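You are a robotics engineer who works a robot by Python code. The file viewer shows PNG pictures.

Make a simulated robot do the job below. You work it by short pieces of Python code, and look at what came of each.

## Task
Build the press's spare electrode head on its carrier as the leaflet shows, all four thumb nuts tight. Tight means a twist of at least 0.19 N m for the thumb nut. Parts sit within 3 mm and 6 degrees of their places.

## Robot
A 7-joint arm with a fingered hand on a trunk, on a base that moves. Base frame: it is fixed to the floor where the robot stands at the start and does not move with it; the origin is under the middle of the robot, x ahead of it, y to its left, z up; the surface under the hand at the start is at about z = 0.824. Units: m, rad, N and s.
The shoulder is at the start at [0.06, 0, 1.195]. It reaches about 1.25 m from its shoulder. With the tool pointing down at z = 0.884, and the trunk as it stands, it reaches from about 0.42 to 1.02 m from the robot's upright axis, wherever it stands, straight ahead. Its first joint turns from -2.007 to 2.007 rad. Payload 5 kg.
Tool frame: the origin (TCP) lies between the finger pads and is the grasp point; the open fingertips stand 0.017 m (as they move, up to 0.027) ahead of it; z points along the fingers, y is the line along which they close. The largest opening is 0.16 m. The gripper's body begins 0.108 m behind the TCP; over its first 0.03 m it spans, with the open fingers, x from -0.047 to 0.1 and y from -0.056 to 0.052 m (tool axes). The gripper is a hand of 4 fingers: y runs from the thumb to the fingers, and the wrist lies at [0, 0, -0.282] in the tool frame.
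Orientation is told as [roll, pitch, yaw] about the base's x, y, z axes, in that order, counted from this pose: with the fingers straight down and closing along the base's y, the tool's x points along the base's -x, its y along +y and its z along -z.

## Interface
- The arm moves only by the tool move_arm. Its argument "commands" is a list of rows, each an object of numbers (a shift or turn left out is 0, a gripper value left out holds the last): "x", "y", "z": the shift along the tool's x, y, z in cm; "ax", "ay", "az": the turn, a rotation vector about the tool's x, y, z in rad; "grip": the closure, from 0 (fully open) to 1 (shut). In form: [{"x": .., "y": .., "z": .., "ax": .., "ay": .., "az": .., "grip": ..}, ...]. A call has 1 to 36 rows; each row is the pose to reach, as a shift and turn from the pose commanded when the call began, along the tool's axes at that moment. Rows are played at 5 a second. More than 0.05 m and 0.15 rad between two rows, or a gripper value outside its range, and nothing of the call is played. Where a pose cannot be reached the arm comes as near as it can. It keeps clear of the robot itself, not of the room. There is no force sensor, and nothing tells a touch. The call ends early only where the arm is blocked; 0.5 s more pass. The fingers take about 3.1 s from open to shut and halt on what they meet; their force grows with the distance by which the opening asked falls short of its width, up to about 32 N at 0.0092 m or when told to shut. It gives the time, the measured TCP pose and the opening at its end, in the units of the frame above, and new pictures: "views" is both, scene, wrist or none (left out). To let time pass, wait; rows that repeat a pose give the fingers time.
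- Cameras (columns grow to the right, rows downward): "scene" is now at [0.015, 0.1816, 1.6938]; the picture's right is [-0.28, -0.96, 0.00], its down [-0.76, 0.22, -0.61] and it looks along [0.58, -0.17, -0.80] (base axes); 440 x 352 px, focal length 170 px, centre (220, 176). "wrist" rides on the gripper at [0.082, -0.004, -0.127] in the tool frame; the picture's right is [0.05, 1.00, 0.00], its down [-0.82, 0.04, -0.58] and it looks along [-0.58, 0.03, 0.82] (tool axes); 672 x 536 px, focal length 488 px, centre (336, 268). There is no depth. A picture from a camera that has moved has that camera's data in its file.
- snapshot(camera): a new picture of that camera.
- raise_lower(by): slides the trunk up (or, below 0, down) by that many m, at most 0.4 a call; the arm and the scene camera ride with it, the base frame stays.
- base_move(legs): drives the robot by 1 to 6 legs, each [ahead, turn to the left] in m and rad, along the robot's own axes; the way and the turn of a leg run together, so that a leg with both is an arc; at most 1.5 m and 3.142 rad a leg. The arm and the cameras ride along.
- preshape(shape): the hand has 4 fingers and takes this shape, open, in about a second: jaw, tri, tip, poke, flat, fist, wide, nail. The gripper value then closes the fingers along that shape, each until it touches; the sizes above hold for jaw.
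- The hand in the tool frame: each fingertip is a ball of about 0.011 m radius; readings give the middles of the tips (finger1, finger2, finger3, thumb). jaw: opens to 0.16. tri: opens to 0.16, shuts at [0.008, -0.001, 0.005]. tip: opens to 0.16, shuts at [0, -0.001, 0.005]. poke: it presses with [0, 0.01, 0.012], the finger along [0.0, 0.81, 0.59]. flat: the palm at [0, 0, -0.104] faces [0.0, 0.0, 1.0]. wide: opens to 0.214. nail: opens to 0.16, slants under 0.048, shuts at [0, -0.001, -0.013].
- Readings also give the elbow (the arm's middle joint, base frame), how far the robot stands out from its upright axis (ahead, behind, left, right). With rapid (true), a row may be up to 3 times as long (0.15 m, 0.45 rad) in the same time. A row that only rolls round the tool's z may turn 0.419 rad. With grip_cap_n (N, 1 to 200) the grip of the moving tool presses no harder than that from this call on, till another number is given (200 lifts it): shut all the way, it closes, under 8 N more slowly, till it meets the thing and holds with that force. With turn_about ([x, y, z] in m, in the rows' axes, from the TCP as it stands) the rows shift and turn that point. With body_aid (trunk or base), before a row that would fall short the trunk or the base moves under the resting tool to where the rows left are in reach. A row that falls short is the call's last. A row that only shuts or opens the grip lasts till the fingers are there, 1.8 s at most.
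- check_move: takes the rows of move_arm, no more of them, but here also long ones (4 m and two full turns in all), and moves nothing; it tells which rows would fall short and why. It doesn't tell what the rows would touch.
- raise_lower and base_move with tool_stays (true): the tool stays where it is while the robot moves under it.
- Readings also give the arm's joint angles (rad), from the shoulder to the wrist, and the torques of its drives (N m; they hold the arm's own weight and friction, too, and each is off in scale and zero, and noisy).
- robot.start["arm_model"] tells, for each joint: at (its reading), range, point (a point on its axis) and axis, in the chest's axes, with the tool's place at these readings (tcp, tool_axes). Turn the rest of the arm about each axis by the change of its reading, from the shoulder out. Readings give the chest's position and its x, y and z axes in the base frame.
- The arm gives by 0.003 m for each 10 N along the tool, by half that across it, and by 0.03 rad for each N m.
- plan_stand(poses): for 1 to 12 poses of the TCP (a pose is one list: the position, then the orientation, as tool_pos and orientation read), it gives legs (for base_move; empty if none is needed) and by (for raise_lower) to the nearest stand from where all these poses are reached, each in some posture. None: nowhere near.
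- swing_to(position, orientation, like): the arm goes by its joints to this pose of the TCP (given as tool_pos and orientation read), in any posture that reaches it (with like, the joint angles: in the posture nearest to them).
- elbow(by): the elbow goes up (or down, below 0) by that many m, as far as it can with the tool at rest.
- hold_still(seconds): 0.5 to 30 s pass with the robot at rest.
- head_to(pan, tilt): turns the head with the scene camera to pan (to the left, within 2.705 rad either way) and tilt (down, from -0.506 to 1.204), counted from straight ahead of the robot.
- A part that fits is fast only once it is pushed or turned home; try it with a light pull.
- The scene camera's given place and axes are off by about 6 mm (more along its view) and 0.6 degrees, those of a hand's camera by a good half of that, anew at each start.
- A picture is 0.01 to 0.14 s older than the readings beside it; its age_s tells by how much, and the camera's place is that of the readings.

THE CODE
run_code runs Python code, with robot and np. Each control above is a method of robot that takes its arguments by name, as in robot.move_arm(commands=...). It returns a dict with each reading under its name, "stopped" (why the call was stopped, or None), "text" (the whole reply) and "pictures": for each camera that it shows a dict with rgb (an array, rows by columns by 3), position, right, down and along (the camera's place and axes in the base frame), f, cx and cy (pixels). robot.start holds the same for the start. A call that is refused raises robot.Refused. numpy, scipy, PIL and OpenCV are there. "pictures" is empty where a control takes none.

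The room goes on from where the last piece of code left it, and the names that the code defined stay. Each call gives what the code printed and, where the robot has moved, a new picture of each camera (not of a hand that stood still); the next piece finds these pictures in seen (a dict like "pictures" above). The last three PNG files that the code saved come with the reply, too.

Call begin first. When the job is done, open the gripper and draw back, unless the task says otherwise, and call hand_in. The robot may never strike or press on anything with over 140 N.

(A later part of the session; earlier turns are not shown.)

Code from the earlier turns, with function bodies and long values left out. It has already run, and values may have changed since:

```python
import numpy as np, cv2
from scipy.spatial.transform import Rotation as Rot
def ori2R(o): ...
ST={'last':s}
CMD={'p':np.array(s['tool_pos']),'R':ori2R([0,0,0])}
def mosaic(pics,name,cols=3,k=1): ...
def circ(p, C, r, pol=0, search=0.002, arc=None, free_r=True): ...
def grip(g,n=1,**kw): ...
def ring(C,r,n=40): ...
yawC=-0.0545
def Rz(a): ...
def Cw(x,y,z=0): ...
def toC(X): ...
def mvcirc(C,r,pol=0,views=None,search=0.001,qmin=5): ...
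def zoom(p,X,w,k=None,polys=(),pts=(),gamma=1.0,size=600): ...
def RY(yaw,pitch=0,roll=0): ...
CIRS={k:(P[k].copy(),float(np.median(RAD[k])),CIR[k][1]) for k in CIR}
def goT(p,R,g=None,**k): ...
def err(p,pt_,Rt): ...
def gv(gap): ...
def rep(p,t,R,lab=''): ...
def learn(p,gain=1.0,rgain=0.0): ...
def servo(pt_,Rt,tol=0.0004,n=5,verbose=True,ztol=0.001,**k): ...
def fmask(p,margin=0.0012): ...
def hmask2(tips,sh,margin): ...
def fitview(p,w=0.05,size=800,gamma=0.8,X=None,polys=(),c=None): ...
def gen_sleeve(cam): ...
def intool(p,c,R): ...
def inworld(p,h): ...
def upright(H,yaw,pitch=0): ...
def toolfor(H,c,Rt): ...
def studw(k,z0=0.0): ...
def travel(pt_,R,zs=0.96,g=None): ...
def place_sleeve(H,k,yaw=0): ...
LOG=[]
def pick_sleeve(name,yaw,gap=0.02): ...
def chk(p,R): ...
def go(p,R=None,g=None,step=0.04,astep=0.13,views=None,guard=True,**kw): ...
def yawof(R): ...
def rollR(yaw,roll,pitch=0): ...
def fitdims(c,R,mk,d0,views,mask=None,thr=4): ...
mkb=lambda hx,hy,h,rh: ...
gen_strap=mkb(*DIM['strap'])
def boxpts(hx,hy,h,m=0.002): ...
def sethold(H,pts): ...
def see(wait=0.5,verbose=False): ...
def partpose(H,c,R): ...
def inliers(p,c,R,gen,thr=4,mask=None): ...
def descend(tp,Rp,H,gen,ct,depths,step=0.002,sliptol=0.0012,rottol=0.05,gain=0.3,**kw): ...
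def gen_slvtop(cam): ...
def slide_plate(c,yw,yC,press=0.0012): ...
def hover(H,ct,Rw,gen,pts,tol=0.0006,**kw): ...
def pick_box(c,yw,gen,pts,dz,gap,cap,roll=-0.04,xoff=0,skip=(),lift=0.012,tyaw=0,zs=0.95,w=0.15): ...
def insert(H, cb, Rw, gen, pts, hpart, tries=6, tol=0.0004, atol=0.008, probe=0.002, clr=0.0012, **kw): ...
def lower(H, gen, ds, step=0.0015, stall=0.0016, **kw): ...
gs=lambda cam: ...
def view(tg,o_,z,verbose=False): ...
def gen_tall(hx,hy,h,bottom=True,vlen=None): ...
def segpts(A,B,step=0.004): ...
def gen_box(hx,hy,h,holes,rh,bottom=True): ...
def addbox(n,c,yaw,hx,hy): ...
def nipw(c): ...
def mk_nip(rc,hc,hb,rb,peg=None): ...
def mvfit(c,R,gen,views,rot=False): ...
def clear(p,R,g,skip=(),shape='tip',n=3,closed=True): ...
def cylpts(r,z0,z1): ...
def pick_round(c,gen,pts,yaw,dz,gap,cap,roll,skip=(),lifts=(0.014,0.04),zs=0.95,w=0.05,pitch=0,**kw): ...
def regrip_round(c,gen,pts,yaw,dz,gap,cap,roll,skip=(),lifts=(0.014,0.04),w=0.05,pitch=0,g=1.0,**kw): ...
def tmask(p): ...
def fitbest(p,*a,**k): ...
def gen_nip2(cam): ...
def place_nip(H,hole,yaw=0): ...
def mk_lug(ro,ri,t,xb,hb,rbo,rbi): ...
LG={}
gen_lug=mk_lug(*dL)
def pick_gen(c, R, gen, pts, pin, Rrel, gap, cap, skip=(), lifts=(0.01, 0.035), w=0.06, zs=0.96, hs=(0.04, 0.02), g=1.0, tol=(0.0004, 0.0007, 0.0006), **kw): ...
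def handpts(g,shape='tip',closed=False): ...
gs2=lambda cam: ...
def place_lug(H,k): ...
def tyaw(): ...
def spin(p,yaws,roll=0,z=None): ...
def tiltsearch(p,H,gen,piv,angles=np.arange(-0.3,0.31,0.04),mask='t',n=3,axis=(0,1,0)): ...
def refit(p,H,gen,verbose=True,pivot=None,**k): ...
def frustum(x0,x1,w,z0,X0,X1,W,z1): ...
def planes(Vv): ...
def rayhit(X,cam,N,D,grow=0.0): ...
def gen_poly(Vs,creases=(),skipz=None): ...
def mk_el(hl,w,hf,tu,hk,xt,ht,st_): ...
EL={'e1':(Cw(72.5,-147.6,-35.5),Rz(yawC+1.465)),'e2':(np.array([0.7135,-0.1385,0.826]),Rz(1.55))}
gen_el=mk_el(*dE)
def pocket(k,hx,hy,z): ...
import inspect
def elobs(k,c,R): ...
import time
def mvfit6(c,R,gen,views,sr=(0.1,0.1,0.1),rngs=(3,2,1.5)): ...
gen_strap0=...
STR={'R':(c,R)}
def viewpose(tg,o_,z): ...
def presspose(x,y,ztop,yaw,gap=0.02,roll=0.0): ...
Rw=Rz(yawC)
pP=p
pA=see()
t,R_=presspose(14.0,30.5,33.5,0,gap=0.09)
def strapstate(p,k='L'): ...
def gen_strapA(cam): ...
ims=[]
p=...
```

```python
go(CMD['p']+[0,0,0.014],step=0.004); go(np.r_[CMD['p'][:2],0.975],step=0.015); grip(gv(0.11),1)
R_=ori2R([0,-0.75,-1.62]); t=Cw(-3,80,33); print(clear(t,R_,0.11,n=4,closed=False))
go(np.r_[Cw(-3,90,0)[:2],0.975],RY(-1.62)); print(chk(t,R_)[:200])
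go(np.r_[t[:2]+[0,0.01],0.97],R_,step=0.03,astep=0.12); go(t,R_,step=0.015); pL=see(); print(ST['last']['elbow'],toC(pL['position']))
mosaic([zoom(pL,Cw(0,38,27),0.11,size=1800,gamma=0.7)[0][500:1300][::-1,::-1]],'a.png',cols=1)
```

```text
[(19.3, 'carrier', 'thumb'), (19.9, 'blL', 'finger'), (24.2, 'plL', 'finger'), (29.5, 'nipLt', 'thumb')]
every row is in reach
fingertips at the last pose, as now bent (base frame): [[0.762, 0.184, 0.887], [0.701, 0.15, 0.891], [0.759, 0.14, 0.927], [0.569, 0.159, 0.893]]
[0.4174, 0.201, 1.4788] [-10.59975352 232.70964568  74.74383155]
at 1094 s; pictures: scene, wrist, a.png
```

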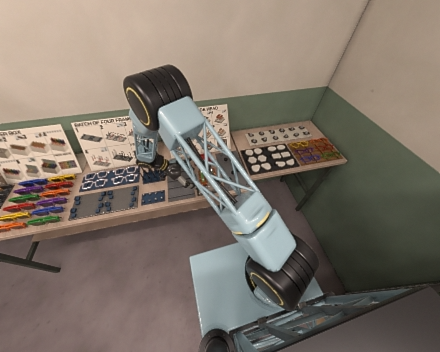

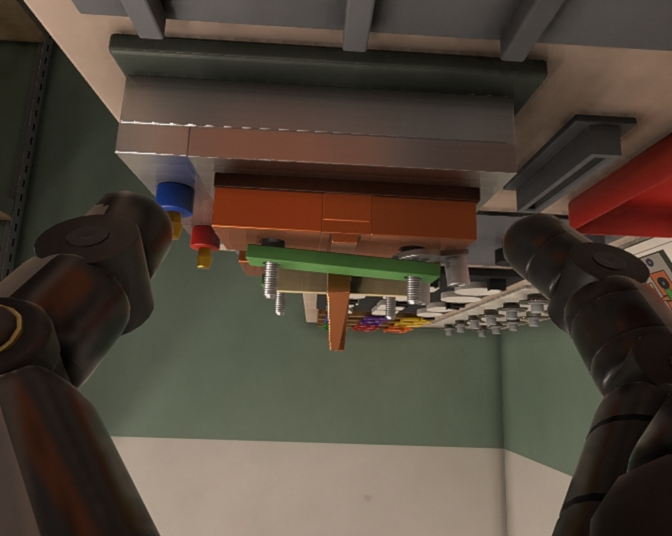

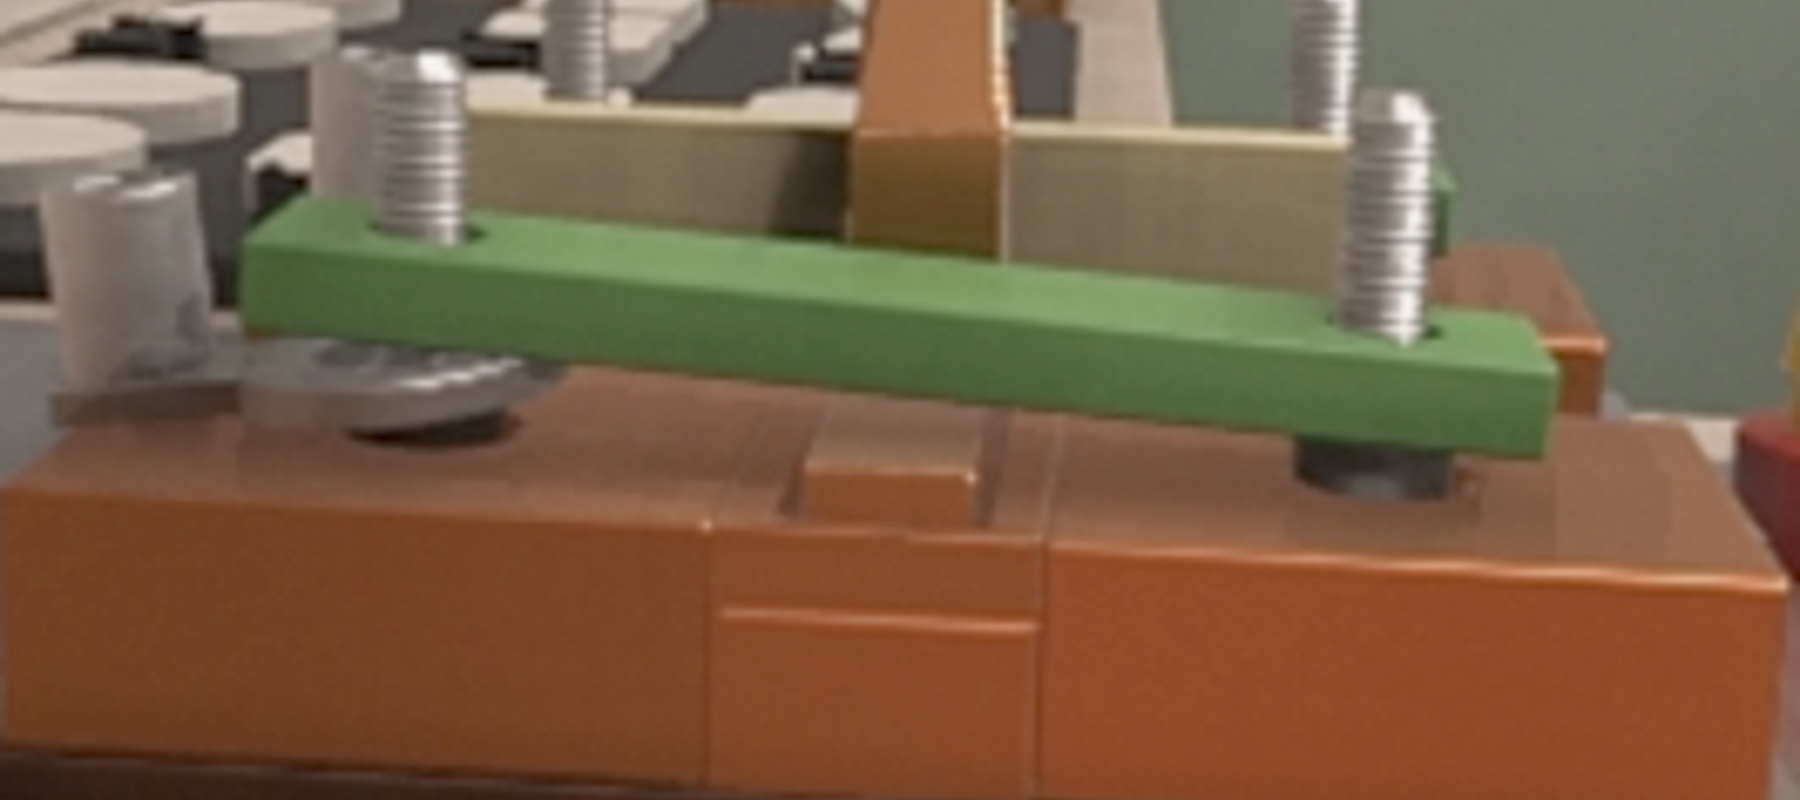

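```python
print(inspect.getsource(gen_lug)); print(LG)
mosaic([zoom(pL,Cw(34,33,27),0.045,size=1400,gamma=0.7)[0][200:1200][::-1,::-1]],'a.png',cols=1)
go(np.r_[CMD['p'][:2]+[0,0.01],0.975],step=0.02); go(np.r_[Cw(0,60,0)[:2],0.975],RY(-1.62),step=0.03,astep=0.12)
pB=view(Cw(30,20,30),[0,0.05,-1.6],0.965)
pC=view(Cw(40,10,30),[0,0.0,-3.1],0.965)
for y in (30,-31.7):
    print(y,[(toC(r_[0]).round(2),r_[1:]) for r_ in [mvcirc(Cw(48,y,36),0.0027,1,views=[pB,pC,pP,pA],search=0.003),mvcirc(Cw(48,y,36),0.0045,0,views=[pB,pC,pP,pA],search=0.003)]])
mosaic([zoom(q,Cw(38,y,27),0.05,size=640,gamma=0.8)[0] for y in (31,-31) for q in (pB,pC)],'b.png',cols=2)
```

```text
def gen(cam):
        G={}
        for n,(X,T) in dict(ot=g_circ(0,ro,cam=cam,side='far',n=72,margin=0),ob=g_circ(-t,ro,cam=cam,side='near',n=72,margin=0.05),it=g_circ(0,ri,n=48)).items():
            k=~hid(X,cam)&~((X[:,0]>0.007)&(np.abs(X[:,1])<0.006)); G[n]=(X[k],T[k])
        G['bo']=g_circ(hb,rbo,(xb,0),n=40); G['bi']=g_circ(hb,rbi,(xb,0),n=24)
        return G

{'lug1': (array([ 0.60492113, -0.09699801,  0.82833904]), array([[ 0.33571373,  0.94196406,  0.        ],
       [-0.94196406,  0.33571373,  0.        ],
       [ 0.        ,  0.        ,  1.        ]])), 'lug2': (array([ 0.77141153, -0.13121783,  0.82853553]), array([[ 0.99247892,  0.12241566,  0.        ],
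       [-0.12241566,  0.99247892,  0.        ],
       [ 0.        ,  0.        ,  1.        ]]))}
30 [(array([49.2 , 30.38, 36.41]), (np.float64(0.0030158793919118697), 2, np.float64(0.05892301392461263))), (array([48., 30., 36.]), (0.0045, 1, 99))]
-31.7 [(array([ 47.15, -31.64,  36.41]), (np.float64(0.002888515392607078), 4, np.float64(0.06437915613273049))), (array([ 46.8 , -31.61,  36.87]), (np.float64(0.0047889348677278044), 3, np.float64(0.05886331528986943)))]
at 1102 s; pictures: scene, wrist, a.png, b.png
```

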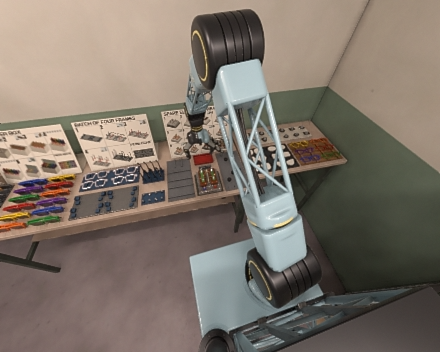

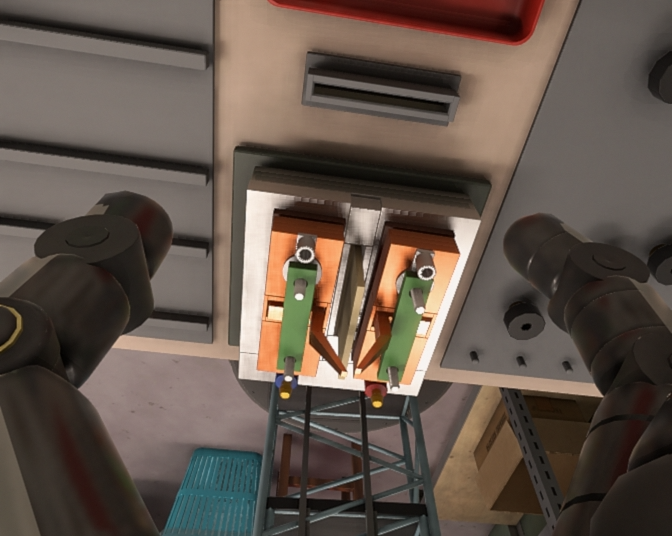

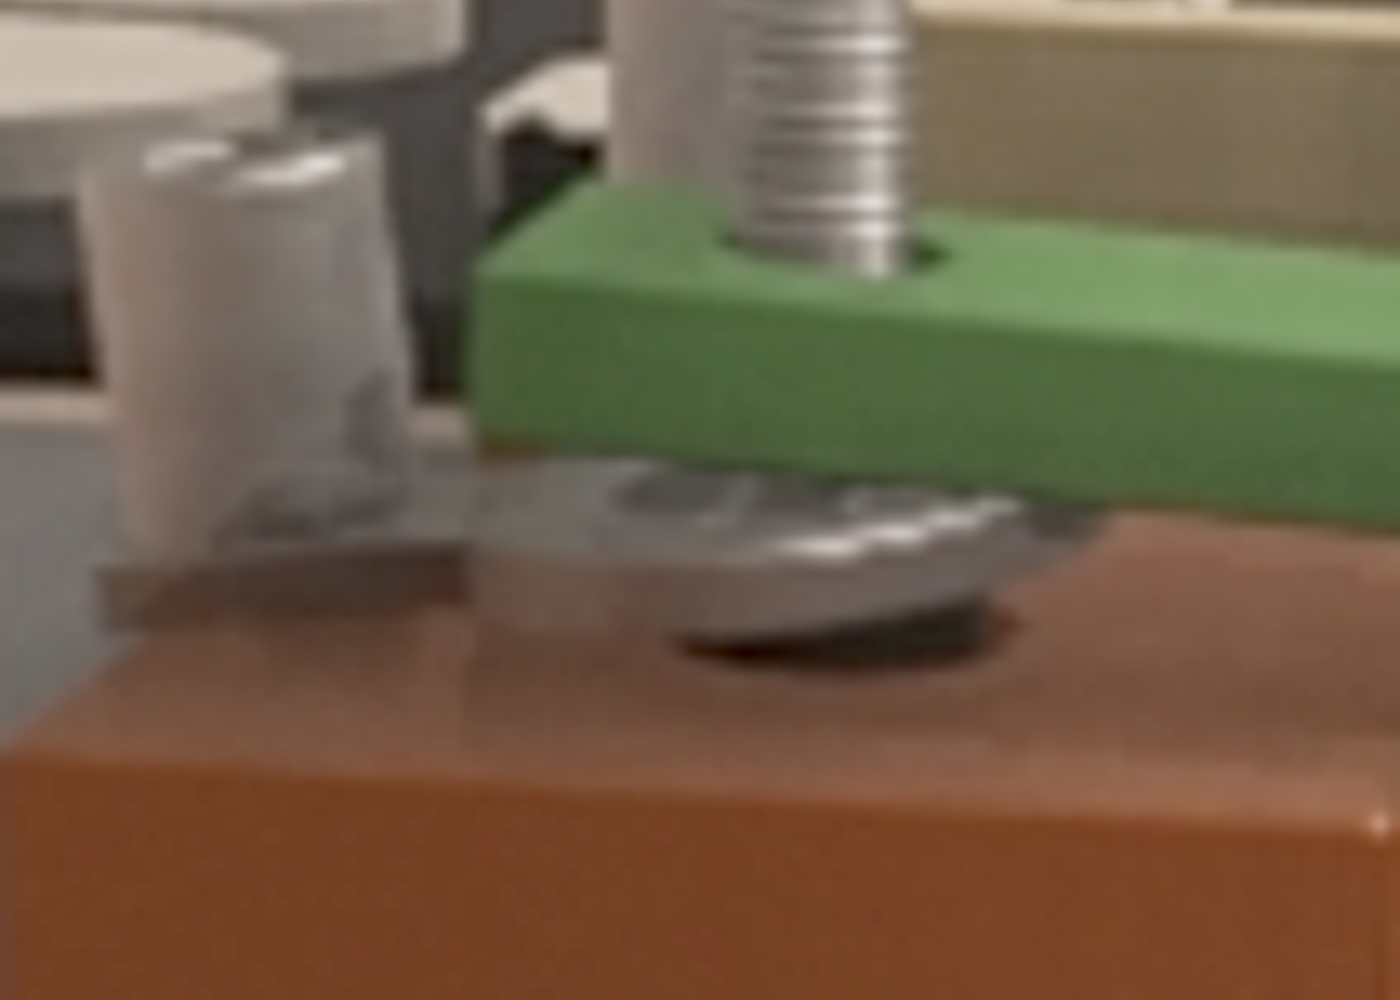

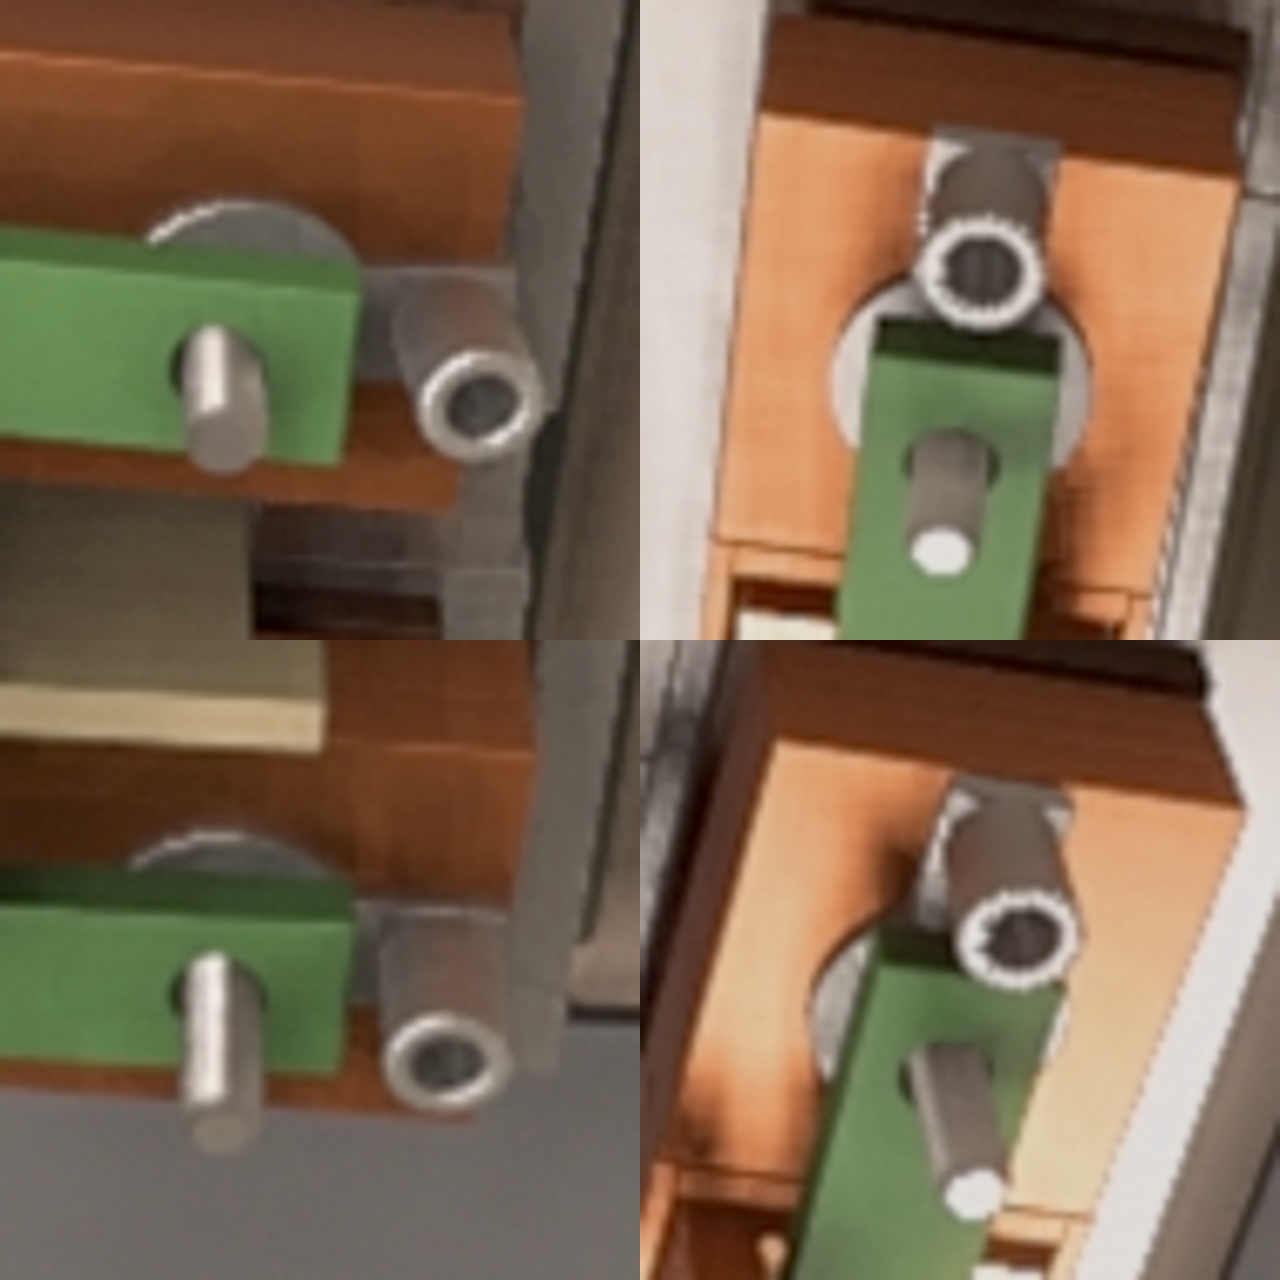

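```python
def ballpose(X,yaw,gap):
    R=rollR(yawC+yaw,0); return Cw(*X)-R@[0,gap/2+0.0105,0.006],R
t,R_=ballpose((68,30.1,30),-np.pi/2,0.145); print(clear(t,R_,0.145,n=4,closed=False)); t2,_=ballpose((61,30.1,30),-np.pi/2,0.145); print(clear(t2,R_,0.145,n=4,closed=False))
go(np.r_[CMD['p'][:2],0.975]); goT(np.r_[t[:2],0.975],R_,g=gv(0.145))
goT(t+[0,0,0.03],R_,step=0.015); p=see(); learn(p,1,1); print(p['tips'][1],p['gap'])
def fing(p): return toC(p['pt']+p['Rt']@p['tips'][1])
t=Cw(68,30.1,30)-R_@p['tips'][1]
p=servo(t,R_,step=0.006,tol=0.0006,n=3); print('finger',fing(p)); ims=[]
def barrel(p,x0,y0):
    c,r,q=circ(p,Cw(x0,y0,36.4),0.0029,1,search=0.0025); return toC(c).round(2),round(r*1000,2),np.round(q,2)
print(barrel(p,49,30.3)); ims.append(zoom(p,Cw(40,31,30),0.06,size=640,gamma=0.8)[0])
for x in (64,63,62,61,60):
    goT(t+Rz(yawC)@[(x-68)/1e3,0,0],R_,step=0.0015); p=see(); s,c,R=strapstate(p); b=barrel(p,47.5,30.3)
    print(x,'finger',fing(p).round(2),'barrel',b,'strap',toC(c).round(2),R[:2,2].round(3),round(s,2)); ims.append(zoom(p,Cw(40,31,30),0.06,size=640,gamma=0.8)[0])
    if toC(c)[2]<31.6 or fing(p)[0]<61.3: break
mosaic(ims,'a.png',cols=3)
```

```text
[(5.7, 'lugLb', 'finger'), (8.5, 'blL', 'finger'), (12.9, 'nipLt', 'thumb'), (16.7, 'nipL', 'thumb')]
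[(-1.3, 'lugLb', 'finger'), (2.7, 'blL', 'finger'), (10.0, 'strL', 'finger'), (10.3, 'lugL', 'finger')]
[0.     0.0835 0.006 ] 0.1439
 servo 0 [-0.84 -0.53  0.5 ] [ 0.4 -1.2  1.5] sd [0.04 0.06 0.06]
 servo 1 [-0.78 -0.55  0.44] [ 0.3 -1.1  1.2] sd [0.05 0.06 0.06]
 servo 2 [ 0.37 -0.75 -0.74] [ 0.3 -0.1  1.4] sd [0.04 0.06 0.06]
finger [68.40606198 29.49414062 29.27001151]
(array([49.12, 30.59, 36.4 ]), np.float64(3.11), array([18.94,  0.44]))
64 finger [63.58 30.85 30.89] barrel (array([48.87, 30.64, 36.4 ]), np.float64(3.1), array([22.44,  0.38])) strap [-0.68 30.92 32.88] [-0.062  0.009] 0.87
63 finger [62.65 31.2  30.79] barrel (array([48.2 , 30.92, 36.4 ]), np.float64(3.15), array([23.01,  0.43])) strap [-0.71 31.   32.8 ] [-0.059  0.01 ] 0.9
62 finger [61.47 30.55 30.75] barrel (array([46.31, 31.12, 36.4 ]), np.float64(3.28), array([22.82,  0.66])) strap [-0.38 31.11 30.96] [-0.003  0.004] 0.87
at 1114 s; pictures: scene, wrist, a.png
```

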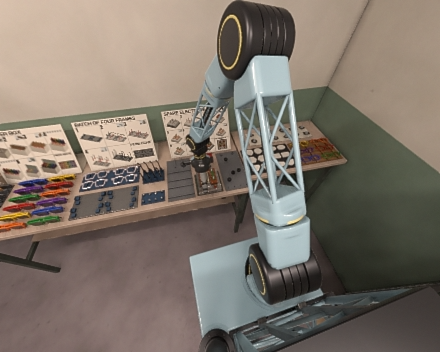

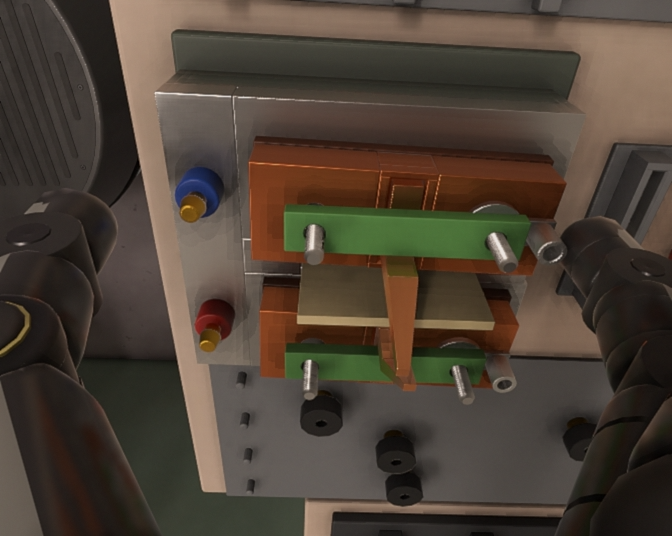

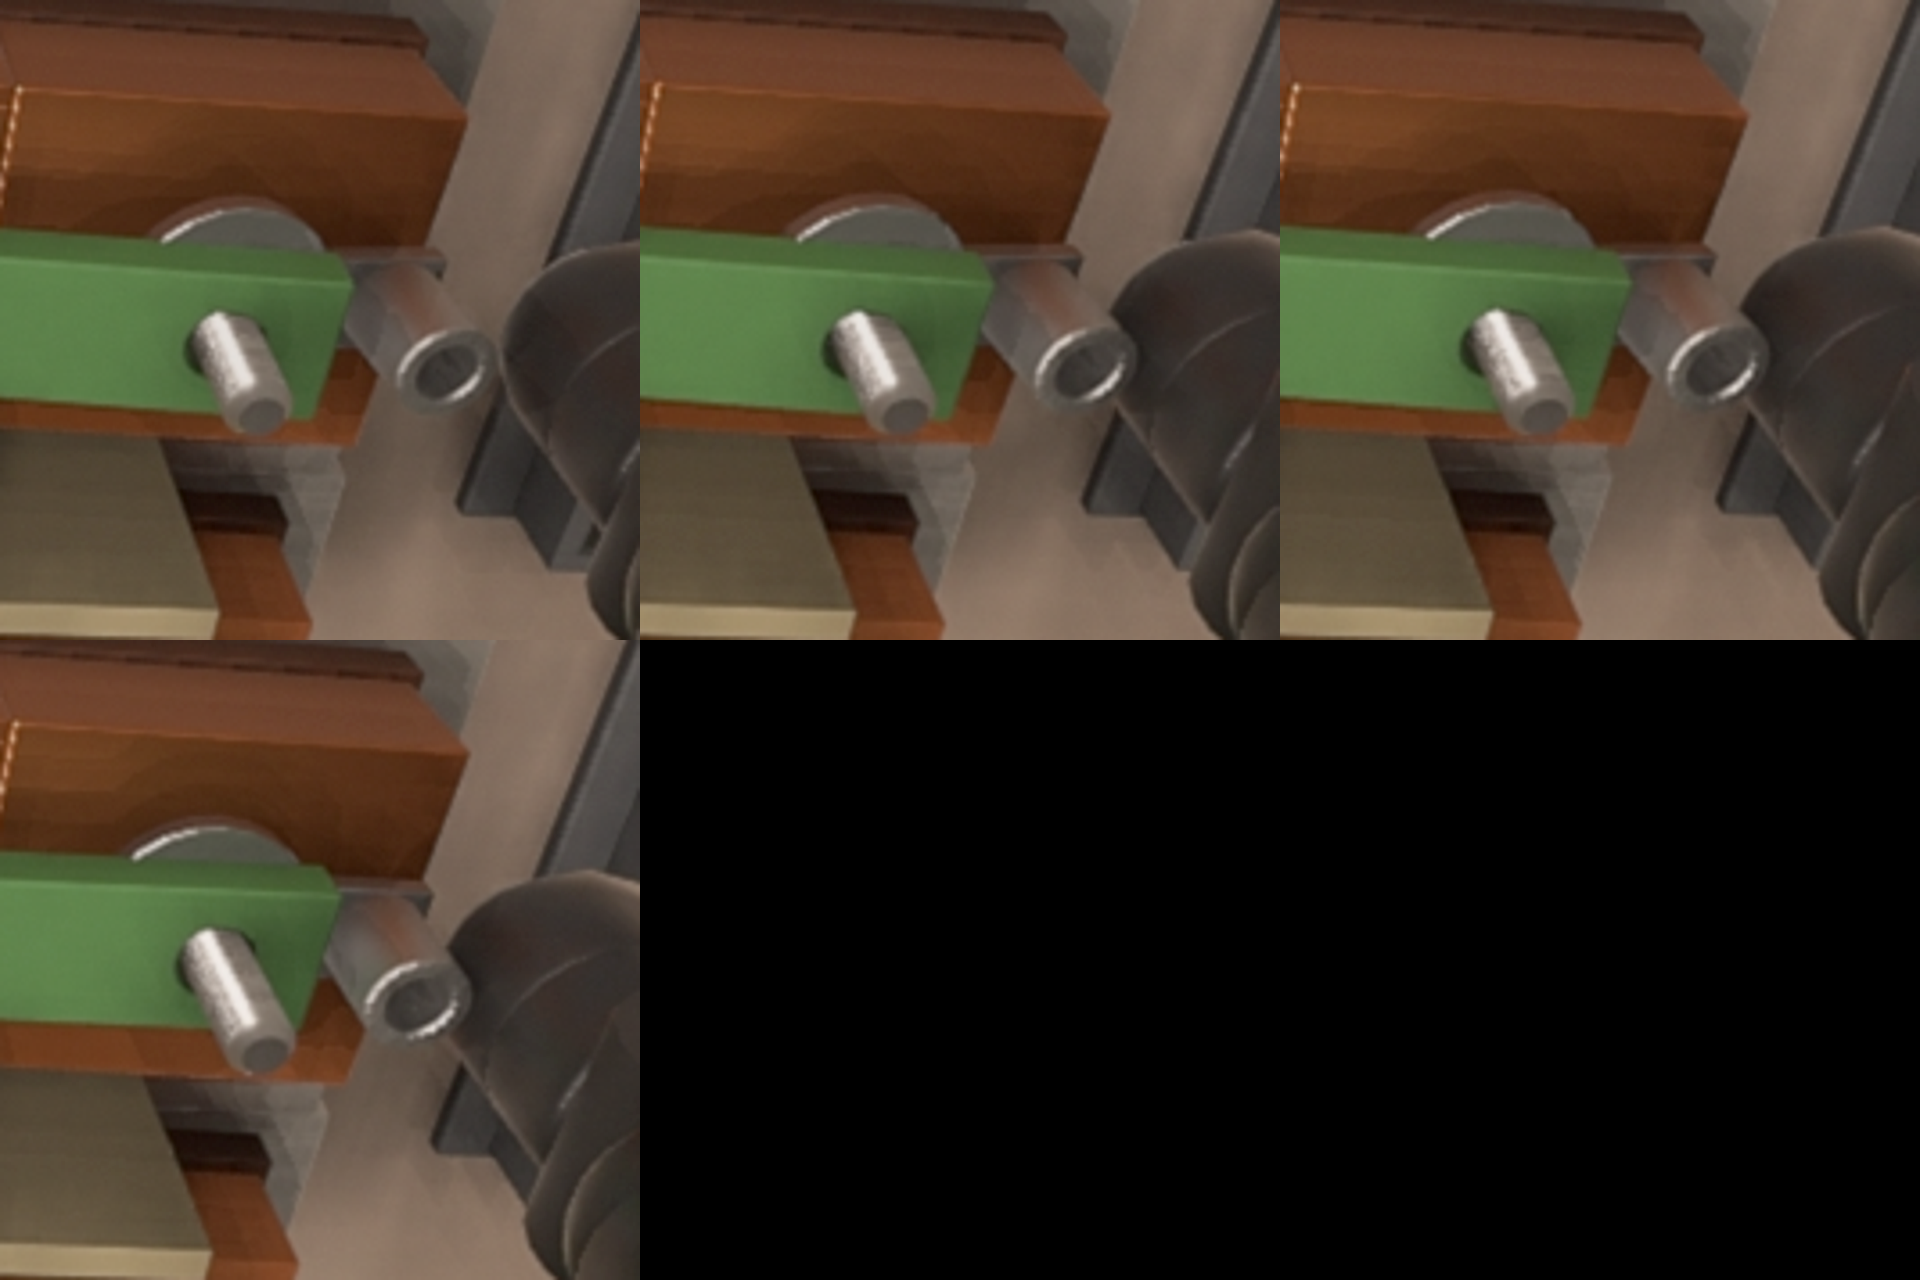

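```python
go(CMD['p']+Rz(yawC)@[0.005,0,0],step=0.002); go(CMD['p']+[0,0,0.02],step=0.005); go(np.r_[CMD['p'][:2],0.975],step=0.015); grip(gv(0.11),1)
R_=ori2R([0,-0.75,-1.62]); t=Cw(-3,80,33)
go(np.r_[Cw(-3,90,0)[:2],0.975],RY(-1.62)); go(np.r_[t[:2]+[0,0.01],0.97],R_,step=0.03,astep=0.12); go(t,R_,step=0.015); pL=see()
go(np.r_[CMD['p'][:2]+[0,0.01],0.975],step=0.02); go(np.r_[Cw(0,60,0)[:2],0.975],RY(-1.62),step=0.03,astep=0.12)
pB=view(Cw(0,0,30),[0,0.1,-1.6],0.965)
pC=view(Cw(0,0,30),[0,0.1,-0.05],0.965)
pD=view(Cw(0,0,30),[0,0.1,1.5],0.965)
R_=ori2R([0,-0.7,1.52]); t=Cw(3,-80,36)
go(np.r_[t[:2]-[0,0.02],0.97],R_,step=0.03,astep=0.12); go(t,R_,step=0.015); pR=see()
go(np.r_[CMD['p'][:2]-[0,0.02],0.975],step=0.02); go(np.r_[Cw(10,-90,0)[:2],0.975],RY(1.0),step=0.03,astep=0.12)
mosaic([zoom(q,Cw(-10,y,27),0.15,size=1800,gamma=0.7)[0][560:1260][::-1,::-1] for q,y in((pL,38),(pR,-38))],'a.png',cols=1)
for k in 'RL':
    c,R,e=mvfit6(Cw(-0.3,31 if k=='L' else -31,31),Rz(yawC),gen_strap0,[pB,pC,pD]); STR[k]=(c,R); print('strap',k,toC(c).round(2),R[:2,2].round(3),round(yawof(R)-yawC,3),round(e,2))
    c,R,e=mvfit6(*EL[k],gen_el,[pB,pC,pD]); print('el',k,toC(c).round(2),R[:2,2].round(3),round(yawof(R)-yawC,3),round(e,2))
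for y in (31,-31.6): r_=mvcirc(Cw(47,y,36.3),0.0029,1,views=[pB,pC,pD],search=0.002); print('barrel',toC(r_[0]).round(2),r_[1:])
```

```text
strap R [ -0.45 -30.93  30.98] [0.001 0.011] 0.003 0.18
el R [  1.21 -30.82  17.53] [-0.021  0.01 ] 1.525 0.39
strap L [-0.31 31.11 30.86] [0.001 0.015] -0.001 0.13
el L [-0.99 31.31 17.64] [ 0.004 -0.006] -1.59 0.39
barrel [46.66 30.78 36.19] (np.float64(0.002892068105256968), 2, np.float64(0.004586917622191322))
barrel [ 47.04 -31.65  36.32] (np.float64(0.0029006928908253803), 3, np.float64(0.09687401514386806))
at 1144 s; pictures: scene, wrist, a.png
```

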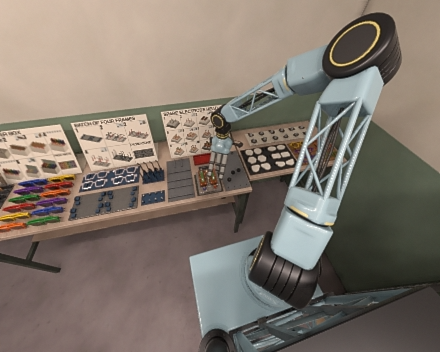

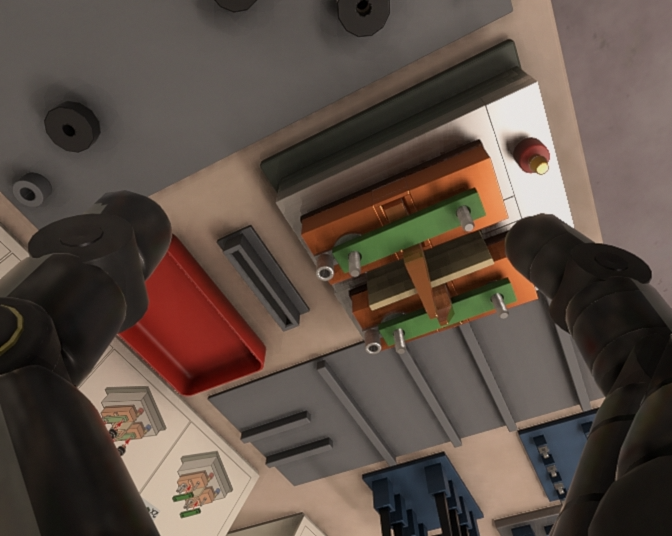

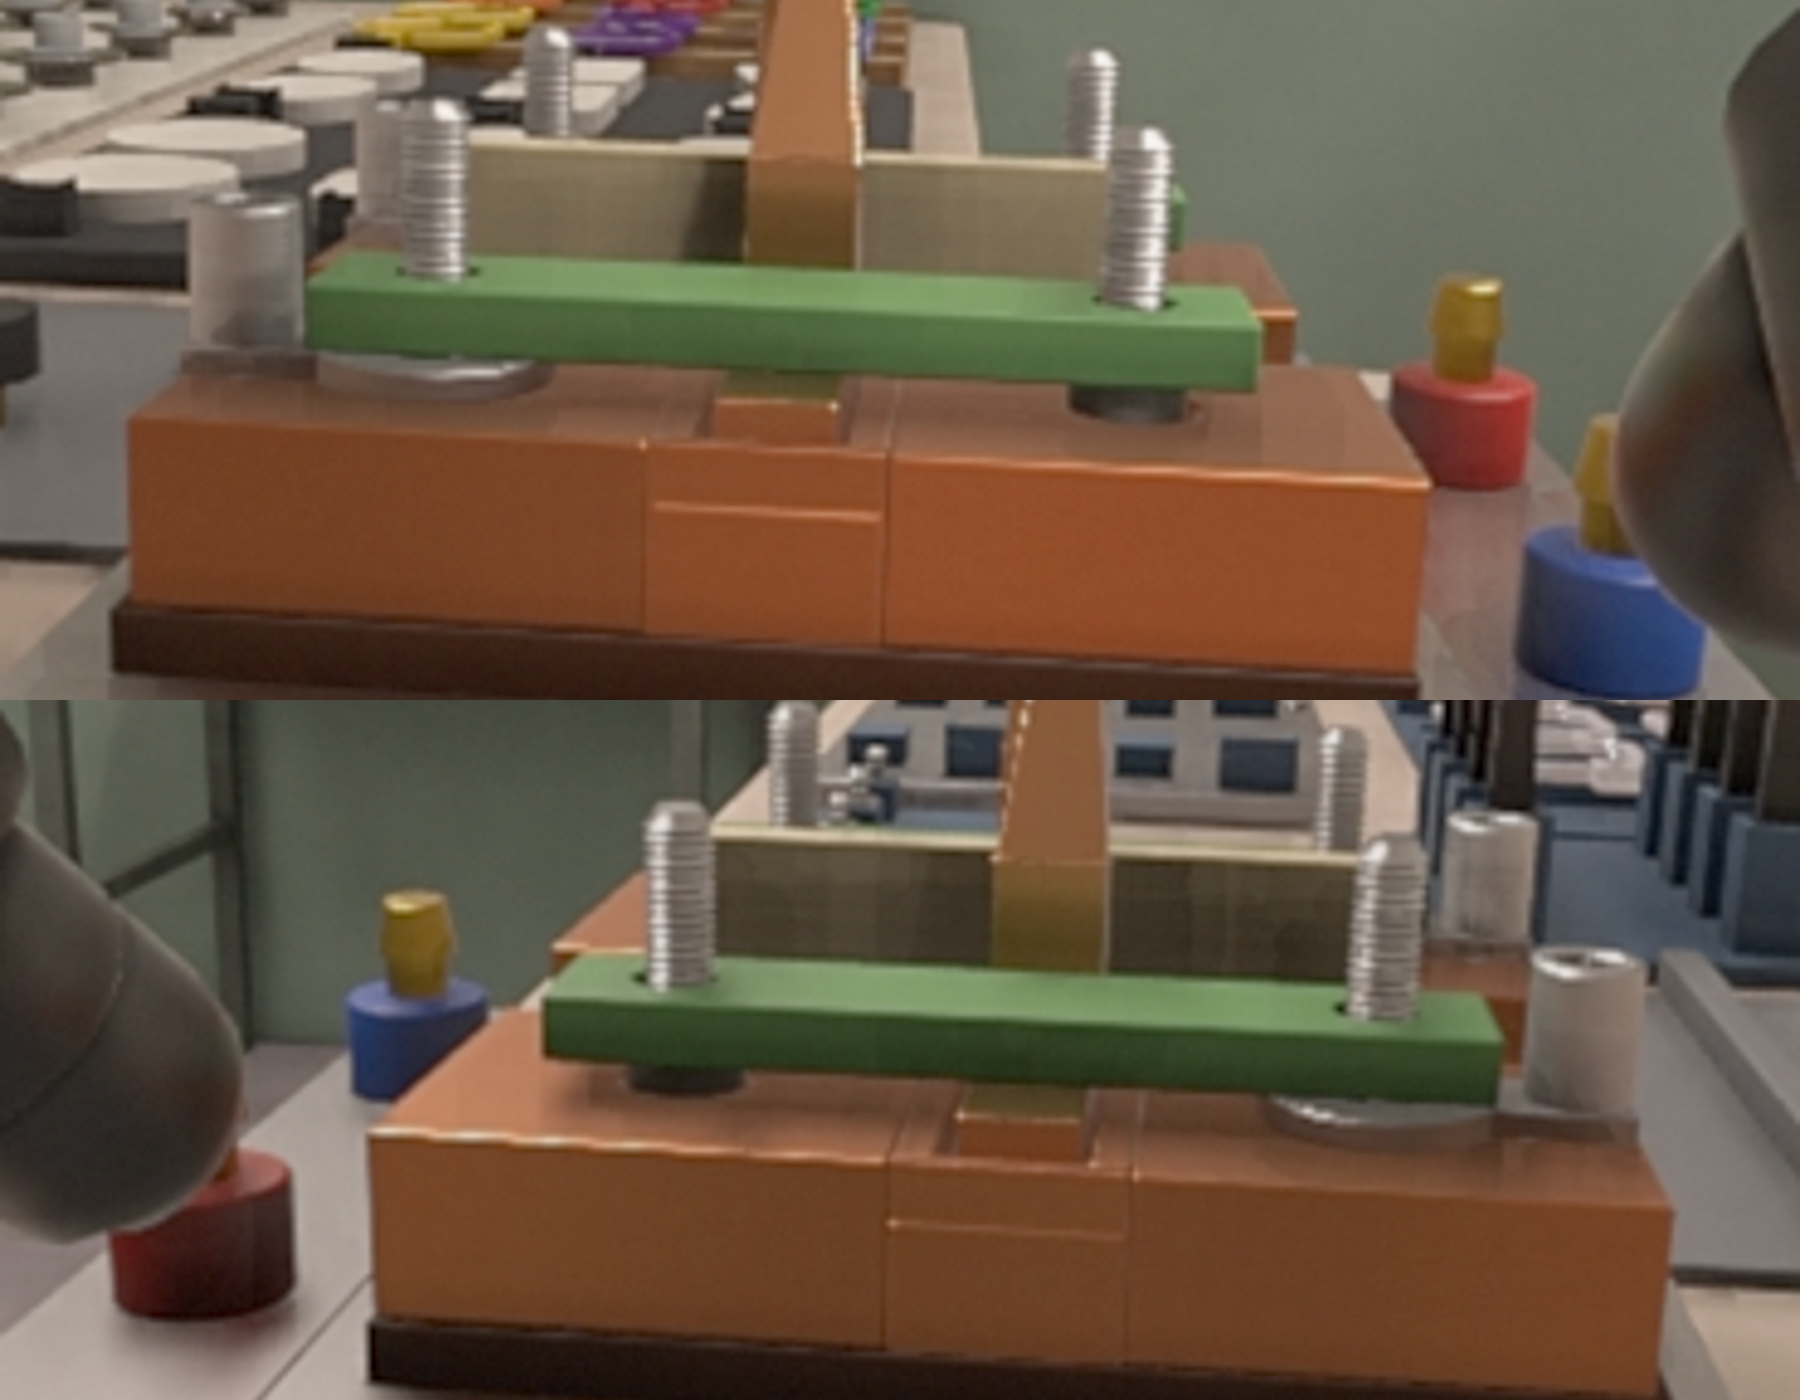

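```python
t0=time.time(); s0=ST['last']['t']
NC={k:CIRS[k] for k in ('n1','n2','n3','n4')}
for k in NC: print(k,toC(NC[k][0]).round(1))
tg=(NC['n1'][0]+NC['n2'][0]+NC['n3'][0])/3
NVW=[view(tg,[0,0.2,1.2],0.94),view(tg,[0,0.2,0.0],0.94),view(tg,[0,0.1,-1.3],0.97),view(NC['n4'][0],[0,0.2,-0.8],0.95),view(NC['n4'][0],[0,0.2,0.6],0.94)]
for k in NC:
    r_=mvcirc(NC[k][0],0.00325,1,views=NVW,search=0.002); print(k,toC(r_[0]).round(2),r_[1:])
R_=ori2R([0,-0.6,1.52]); t=NC['n1'][0]+Rz(yawC)@[0,-0.03,0.022]; print(clear(t,R_,0.11,n=3,closed=False))
print('wall/sim',time.time()-t0,ST['last']['t']-s0)
mosaic([zoom(q,NC[k][0]-[0,0,0.006],0.05,size=600,gamma=0.55)[0] for q,k in((NVW[0],'n1'),(NVW[1],'n1'),(NVW[2],'n1'),(NVW[1],'n2'),(NVW[3],'n4'),(pR,'n1'))],'a.png',cols=3)
```

```text
n1 [ -23.4 -129.   -15.5]
n2 [  26.1 -166.   -15.4]
n3 [  36.9 -205.8  -15.4]
n4 [ 145.8 -147.2  -15.5]
n1 [ -23.29 -129.    -15.6 ] (np.float64(0.00339307693691914), 3, np.float64(0.04812116116664811))
n2 [  26.05 -166.03  -15.41] (np.float64(0.003360034009556231), 4, np.float64(0.04555036715152028))
n3 [  36.9  -205.76  -15.46] (np.float64(0.0033149658109885355), 3, np.float64(0.02531736608796109))
n4 [ 145.73 -147.2   -15.33] (np.float64(0.0032560517073246496), 4, np.float64(0.06567396353429444))
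[(7.3, 'n2', 'thumb'), (16.6, 'pegsl2', 'finger'), (26.2, 'table', 'thumb')]
wall/sim 14.582996129989624 13.900000000000091
at 1157 s; pictures: scene, wrist, a.png
```

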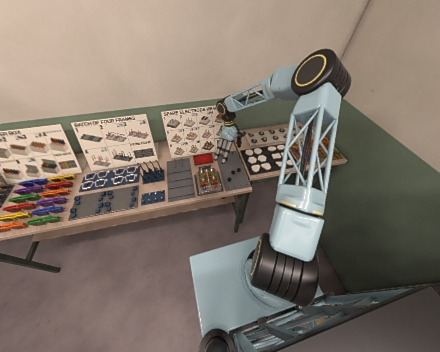

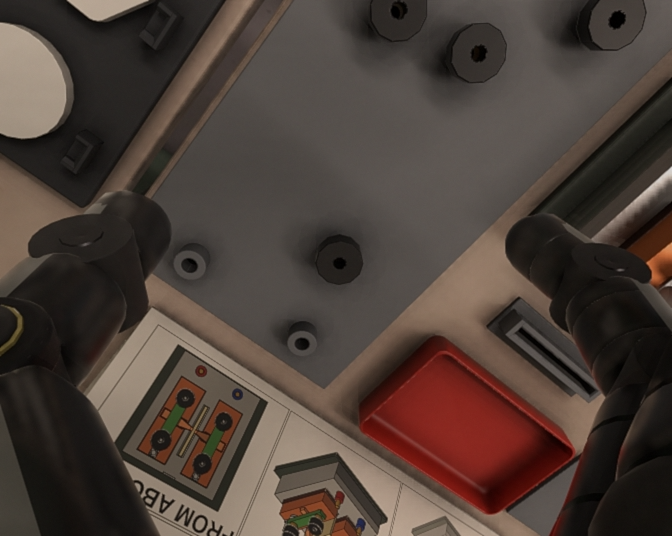

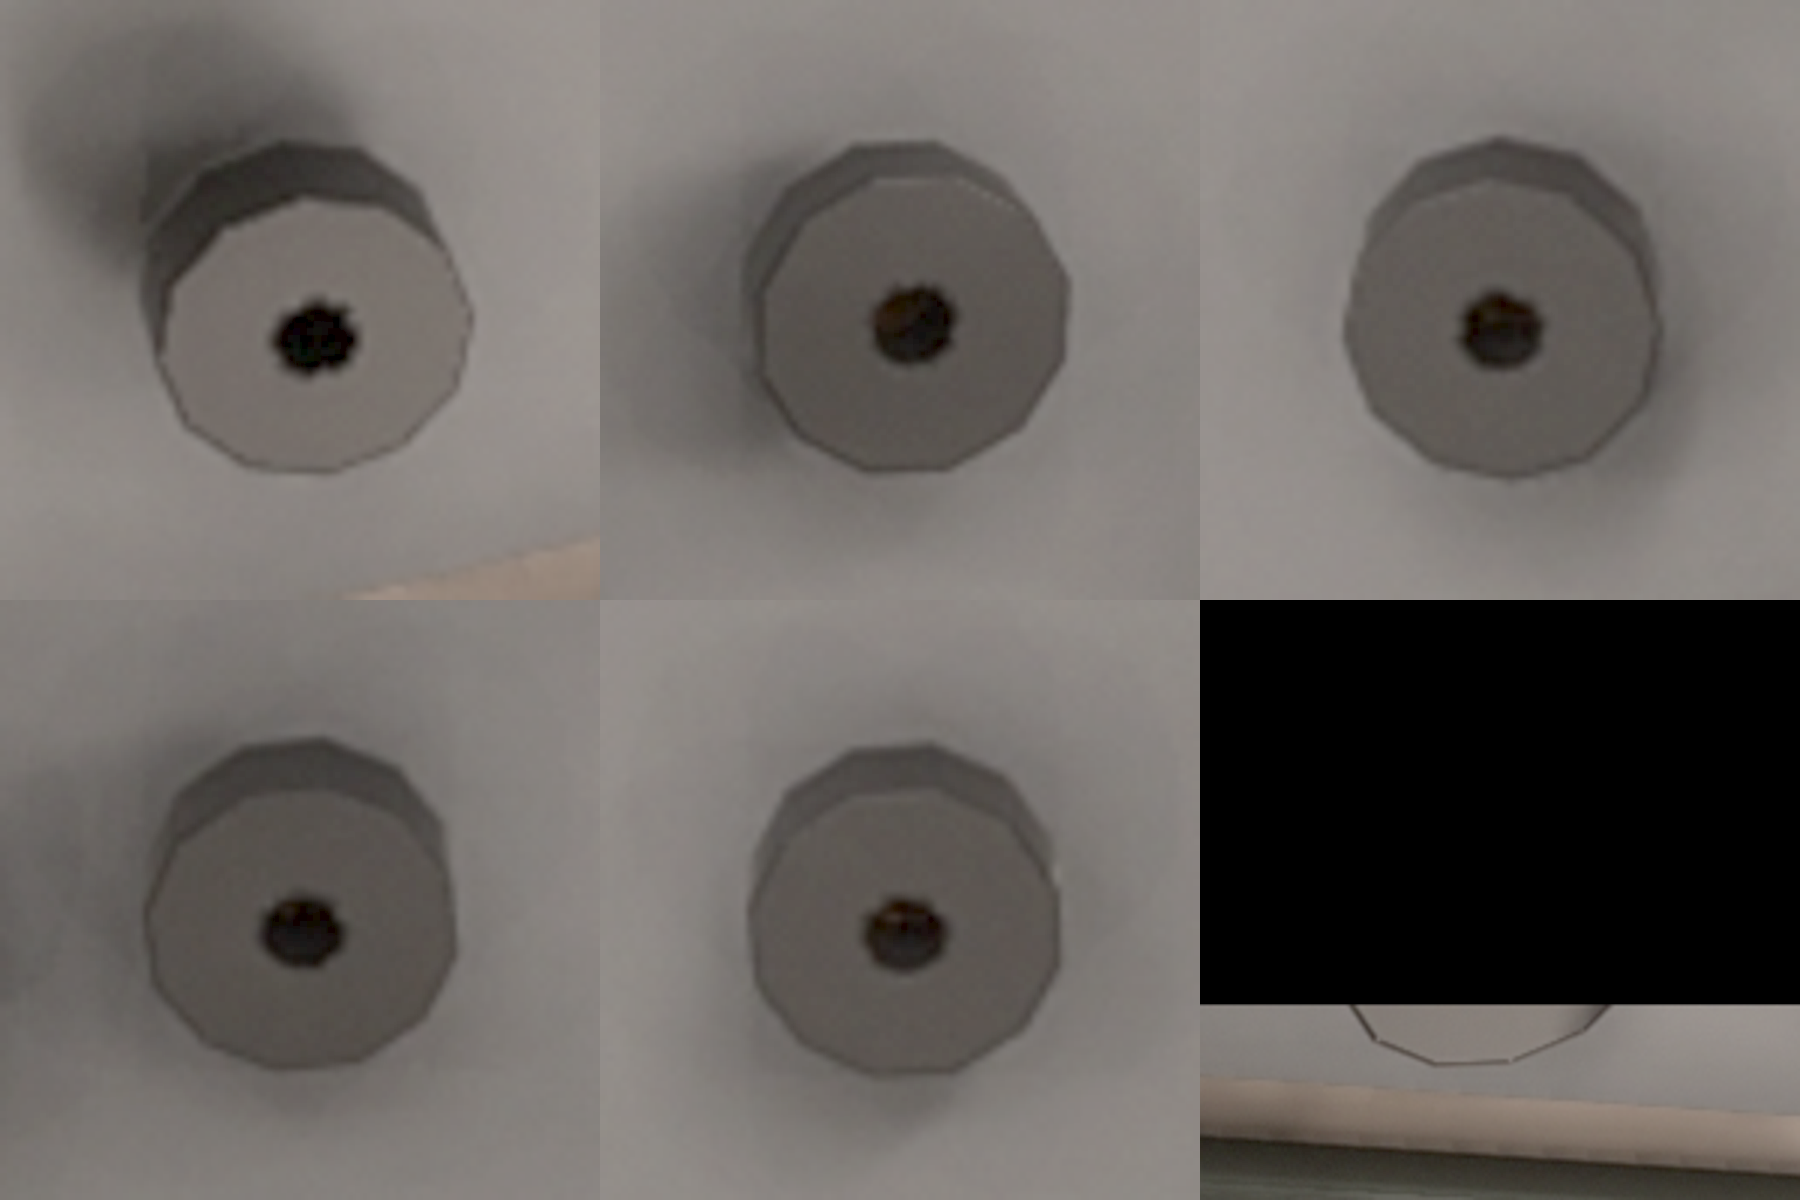

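```python
for k in NC:
    r_=mvcirc(NC[k][0],0.00325,1,views=NVW,search=0.002); NC[k]=(r_[0],r_[1],1)
R_=ori2R([0,-0.65,0.5]); t=NC['n4'][0]+Rz(0.5)@[-0.03,0,0.016]; print(clear(t,R_,0.11,n=4,closed=False),chk(t,R_)[:100])
go(np.r_[t[:2],0.95],R_,step=0.03,astep=0.12); go(t,R_,step=0.015); pN=see(); go(np.r_[t[:2],0.96],step=0.02); go(CMD['p'],RY(0.5))
c4=NC['n4'][0]
im,(u0,v0,k_)=zoom(pN,c4-[0,0,0.01],0.045,size=1000,gamma=0.55,polys=[ring(c4,0.0129),ring(c4-[0,0,0.012],0.0129),(ring(c4-[0,0,0.02],0.005),(255,0,0)),(ring(c4-[0,0,0.012],0.005),(255,0,0))])
mosaic([im[::-1,::-1],zoom(pN,c4-[0,0,0.01],0.045,size=1000,gamma=0.55)[0][::-1,::-1]],'a.png',cols=2,k=0.9)
```

```text
[(-2.5, 'carrier', 'f1'), (7.5, 'blR', 'f3'), (10.1, 'cbase', 'f1'), (11.5, 'plR', 'f1')] every row is in reach
fingertips at the last pose, as now bent (base frame): [[0.66, 0.0, 0.856], [0
at 1165 s; pictures: scene, wrist, a.png
```

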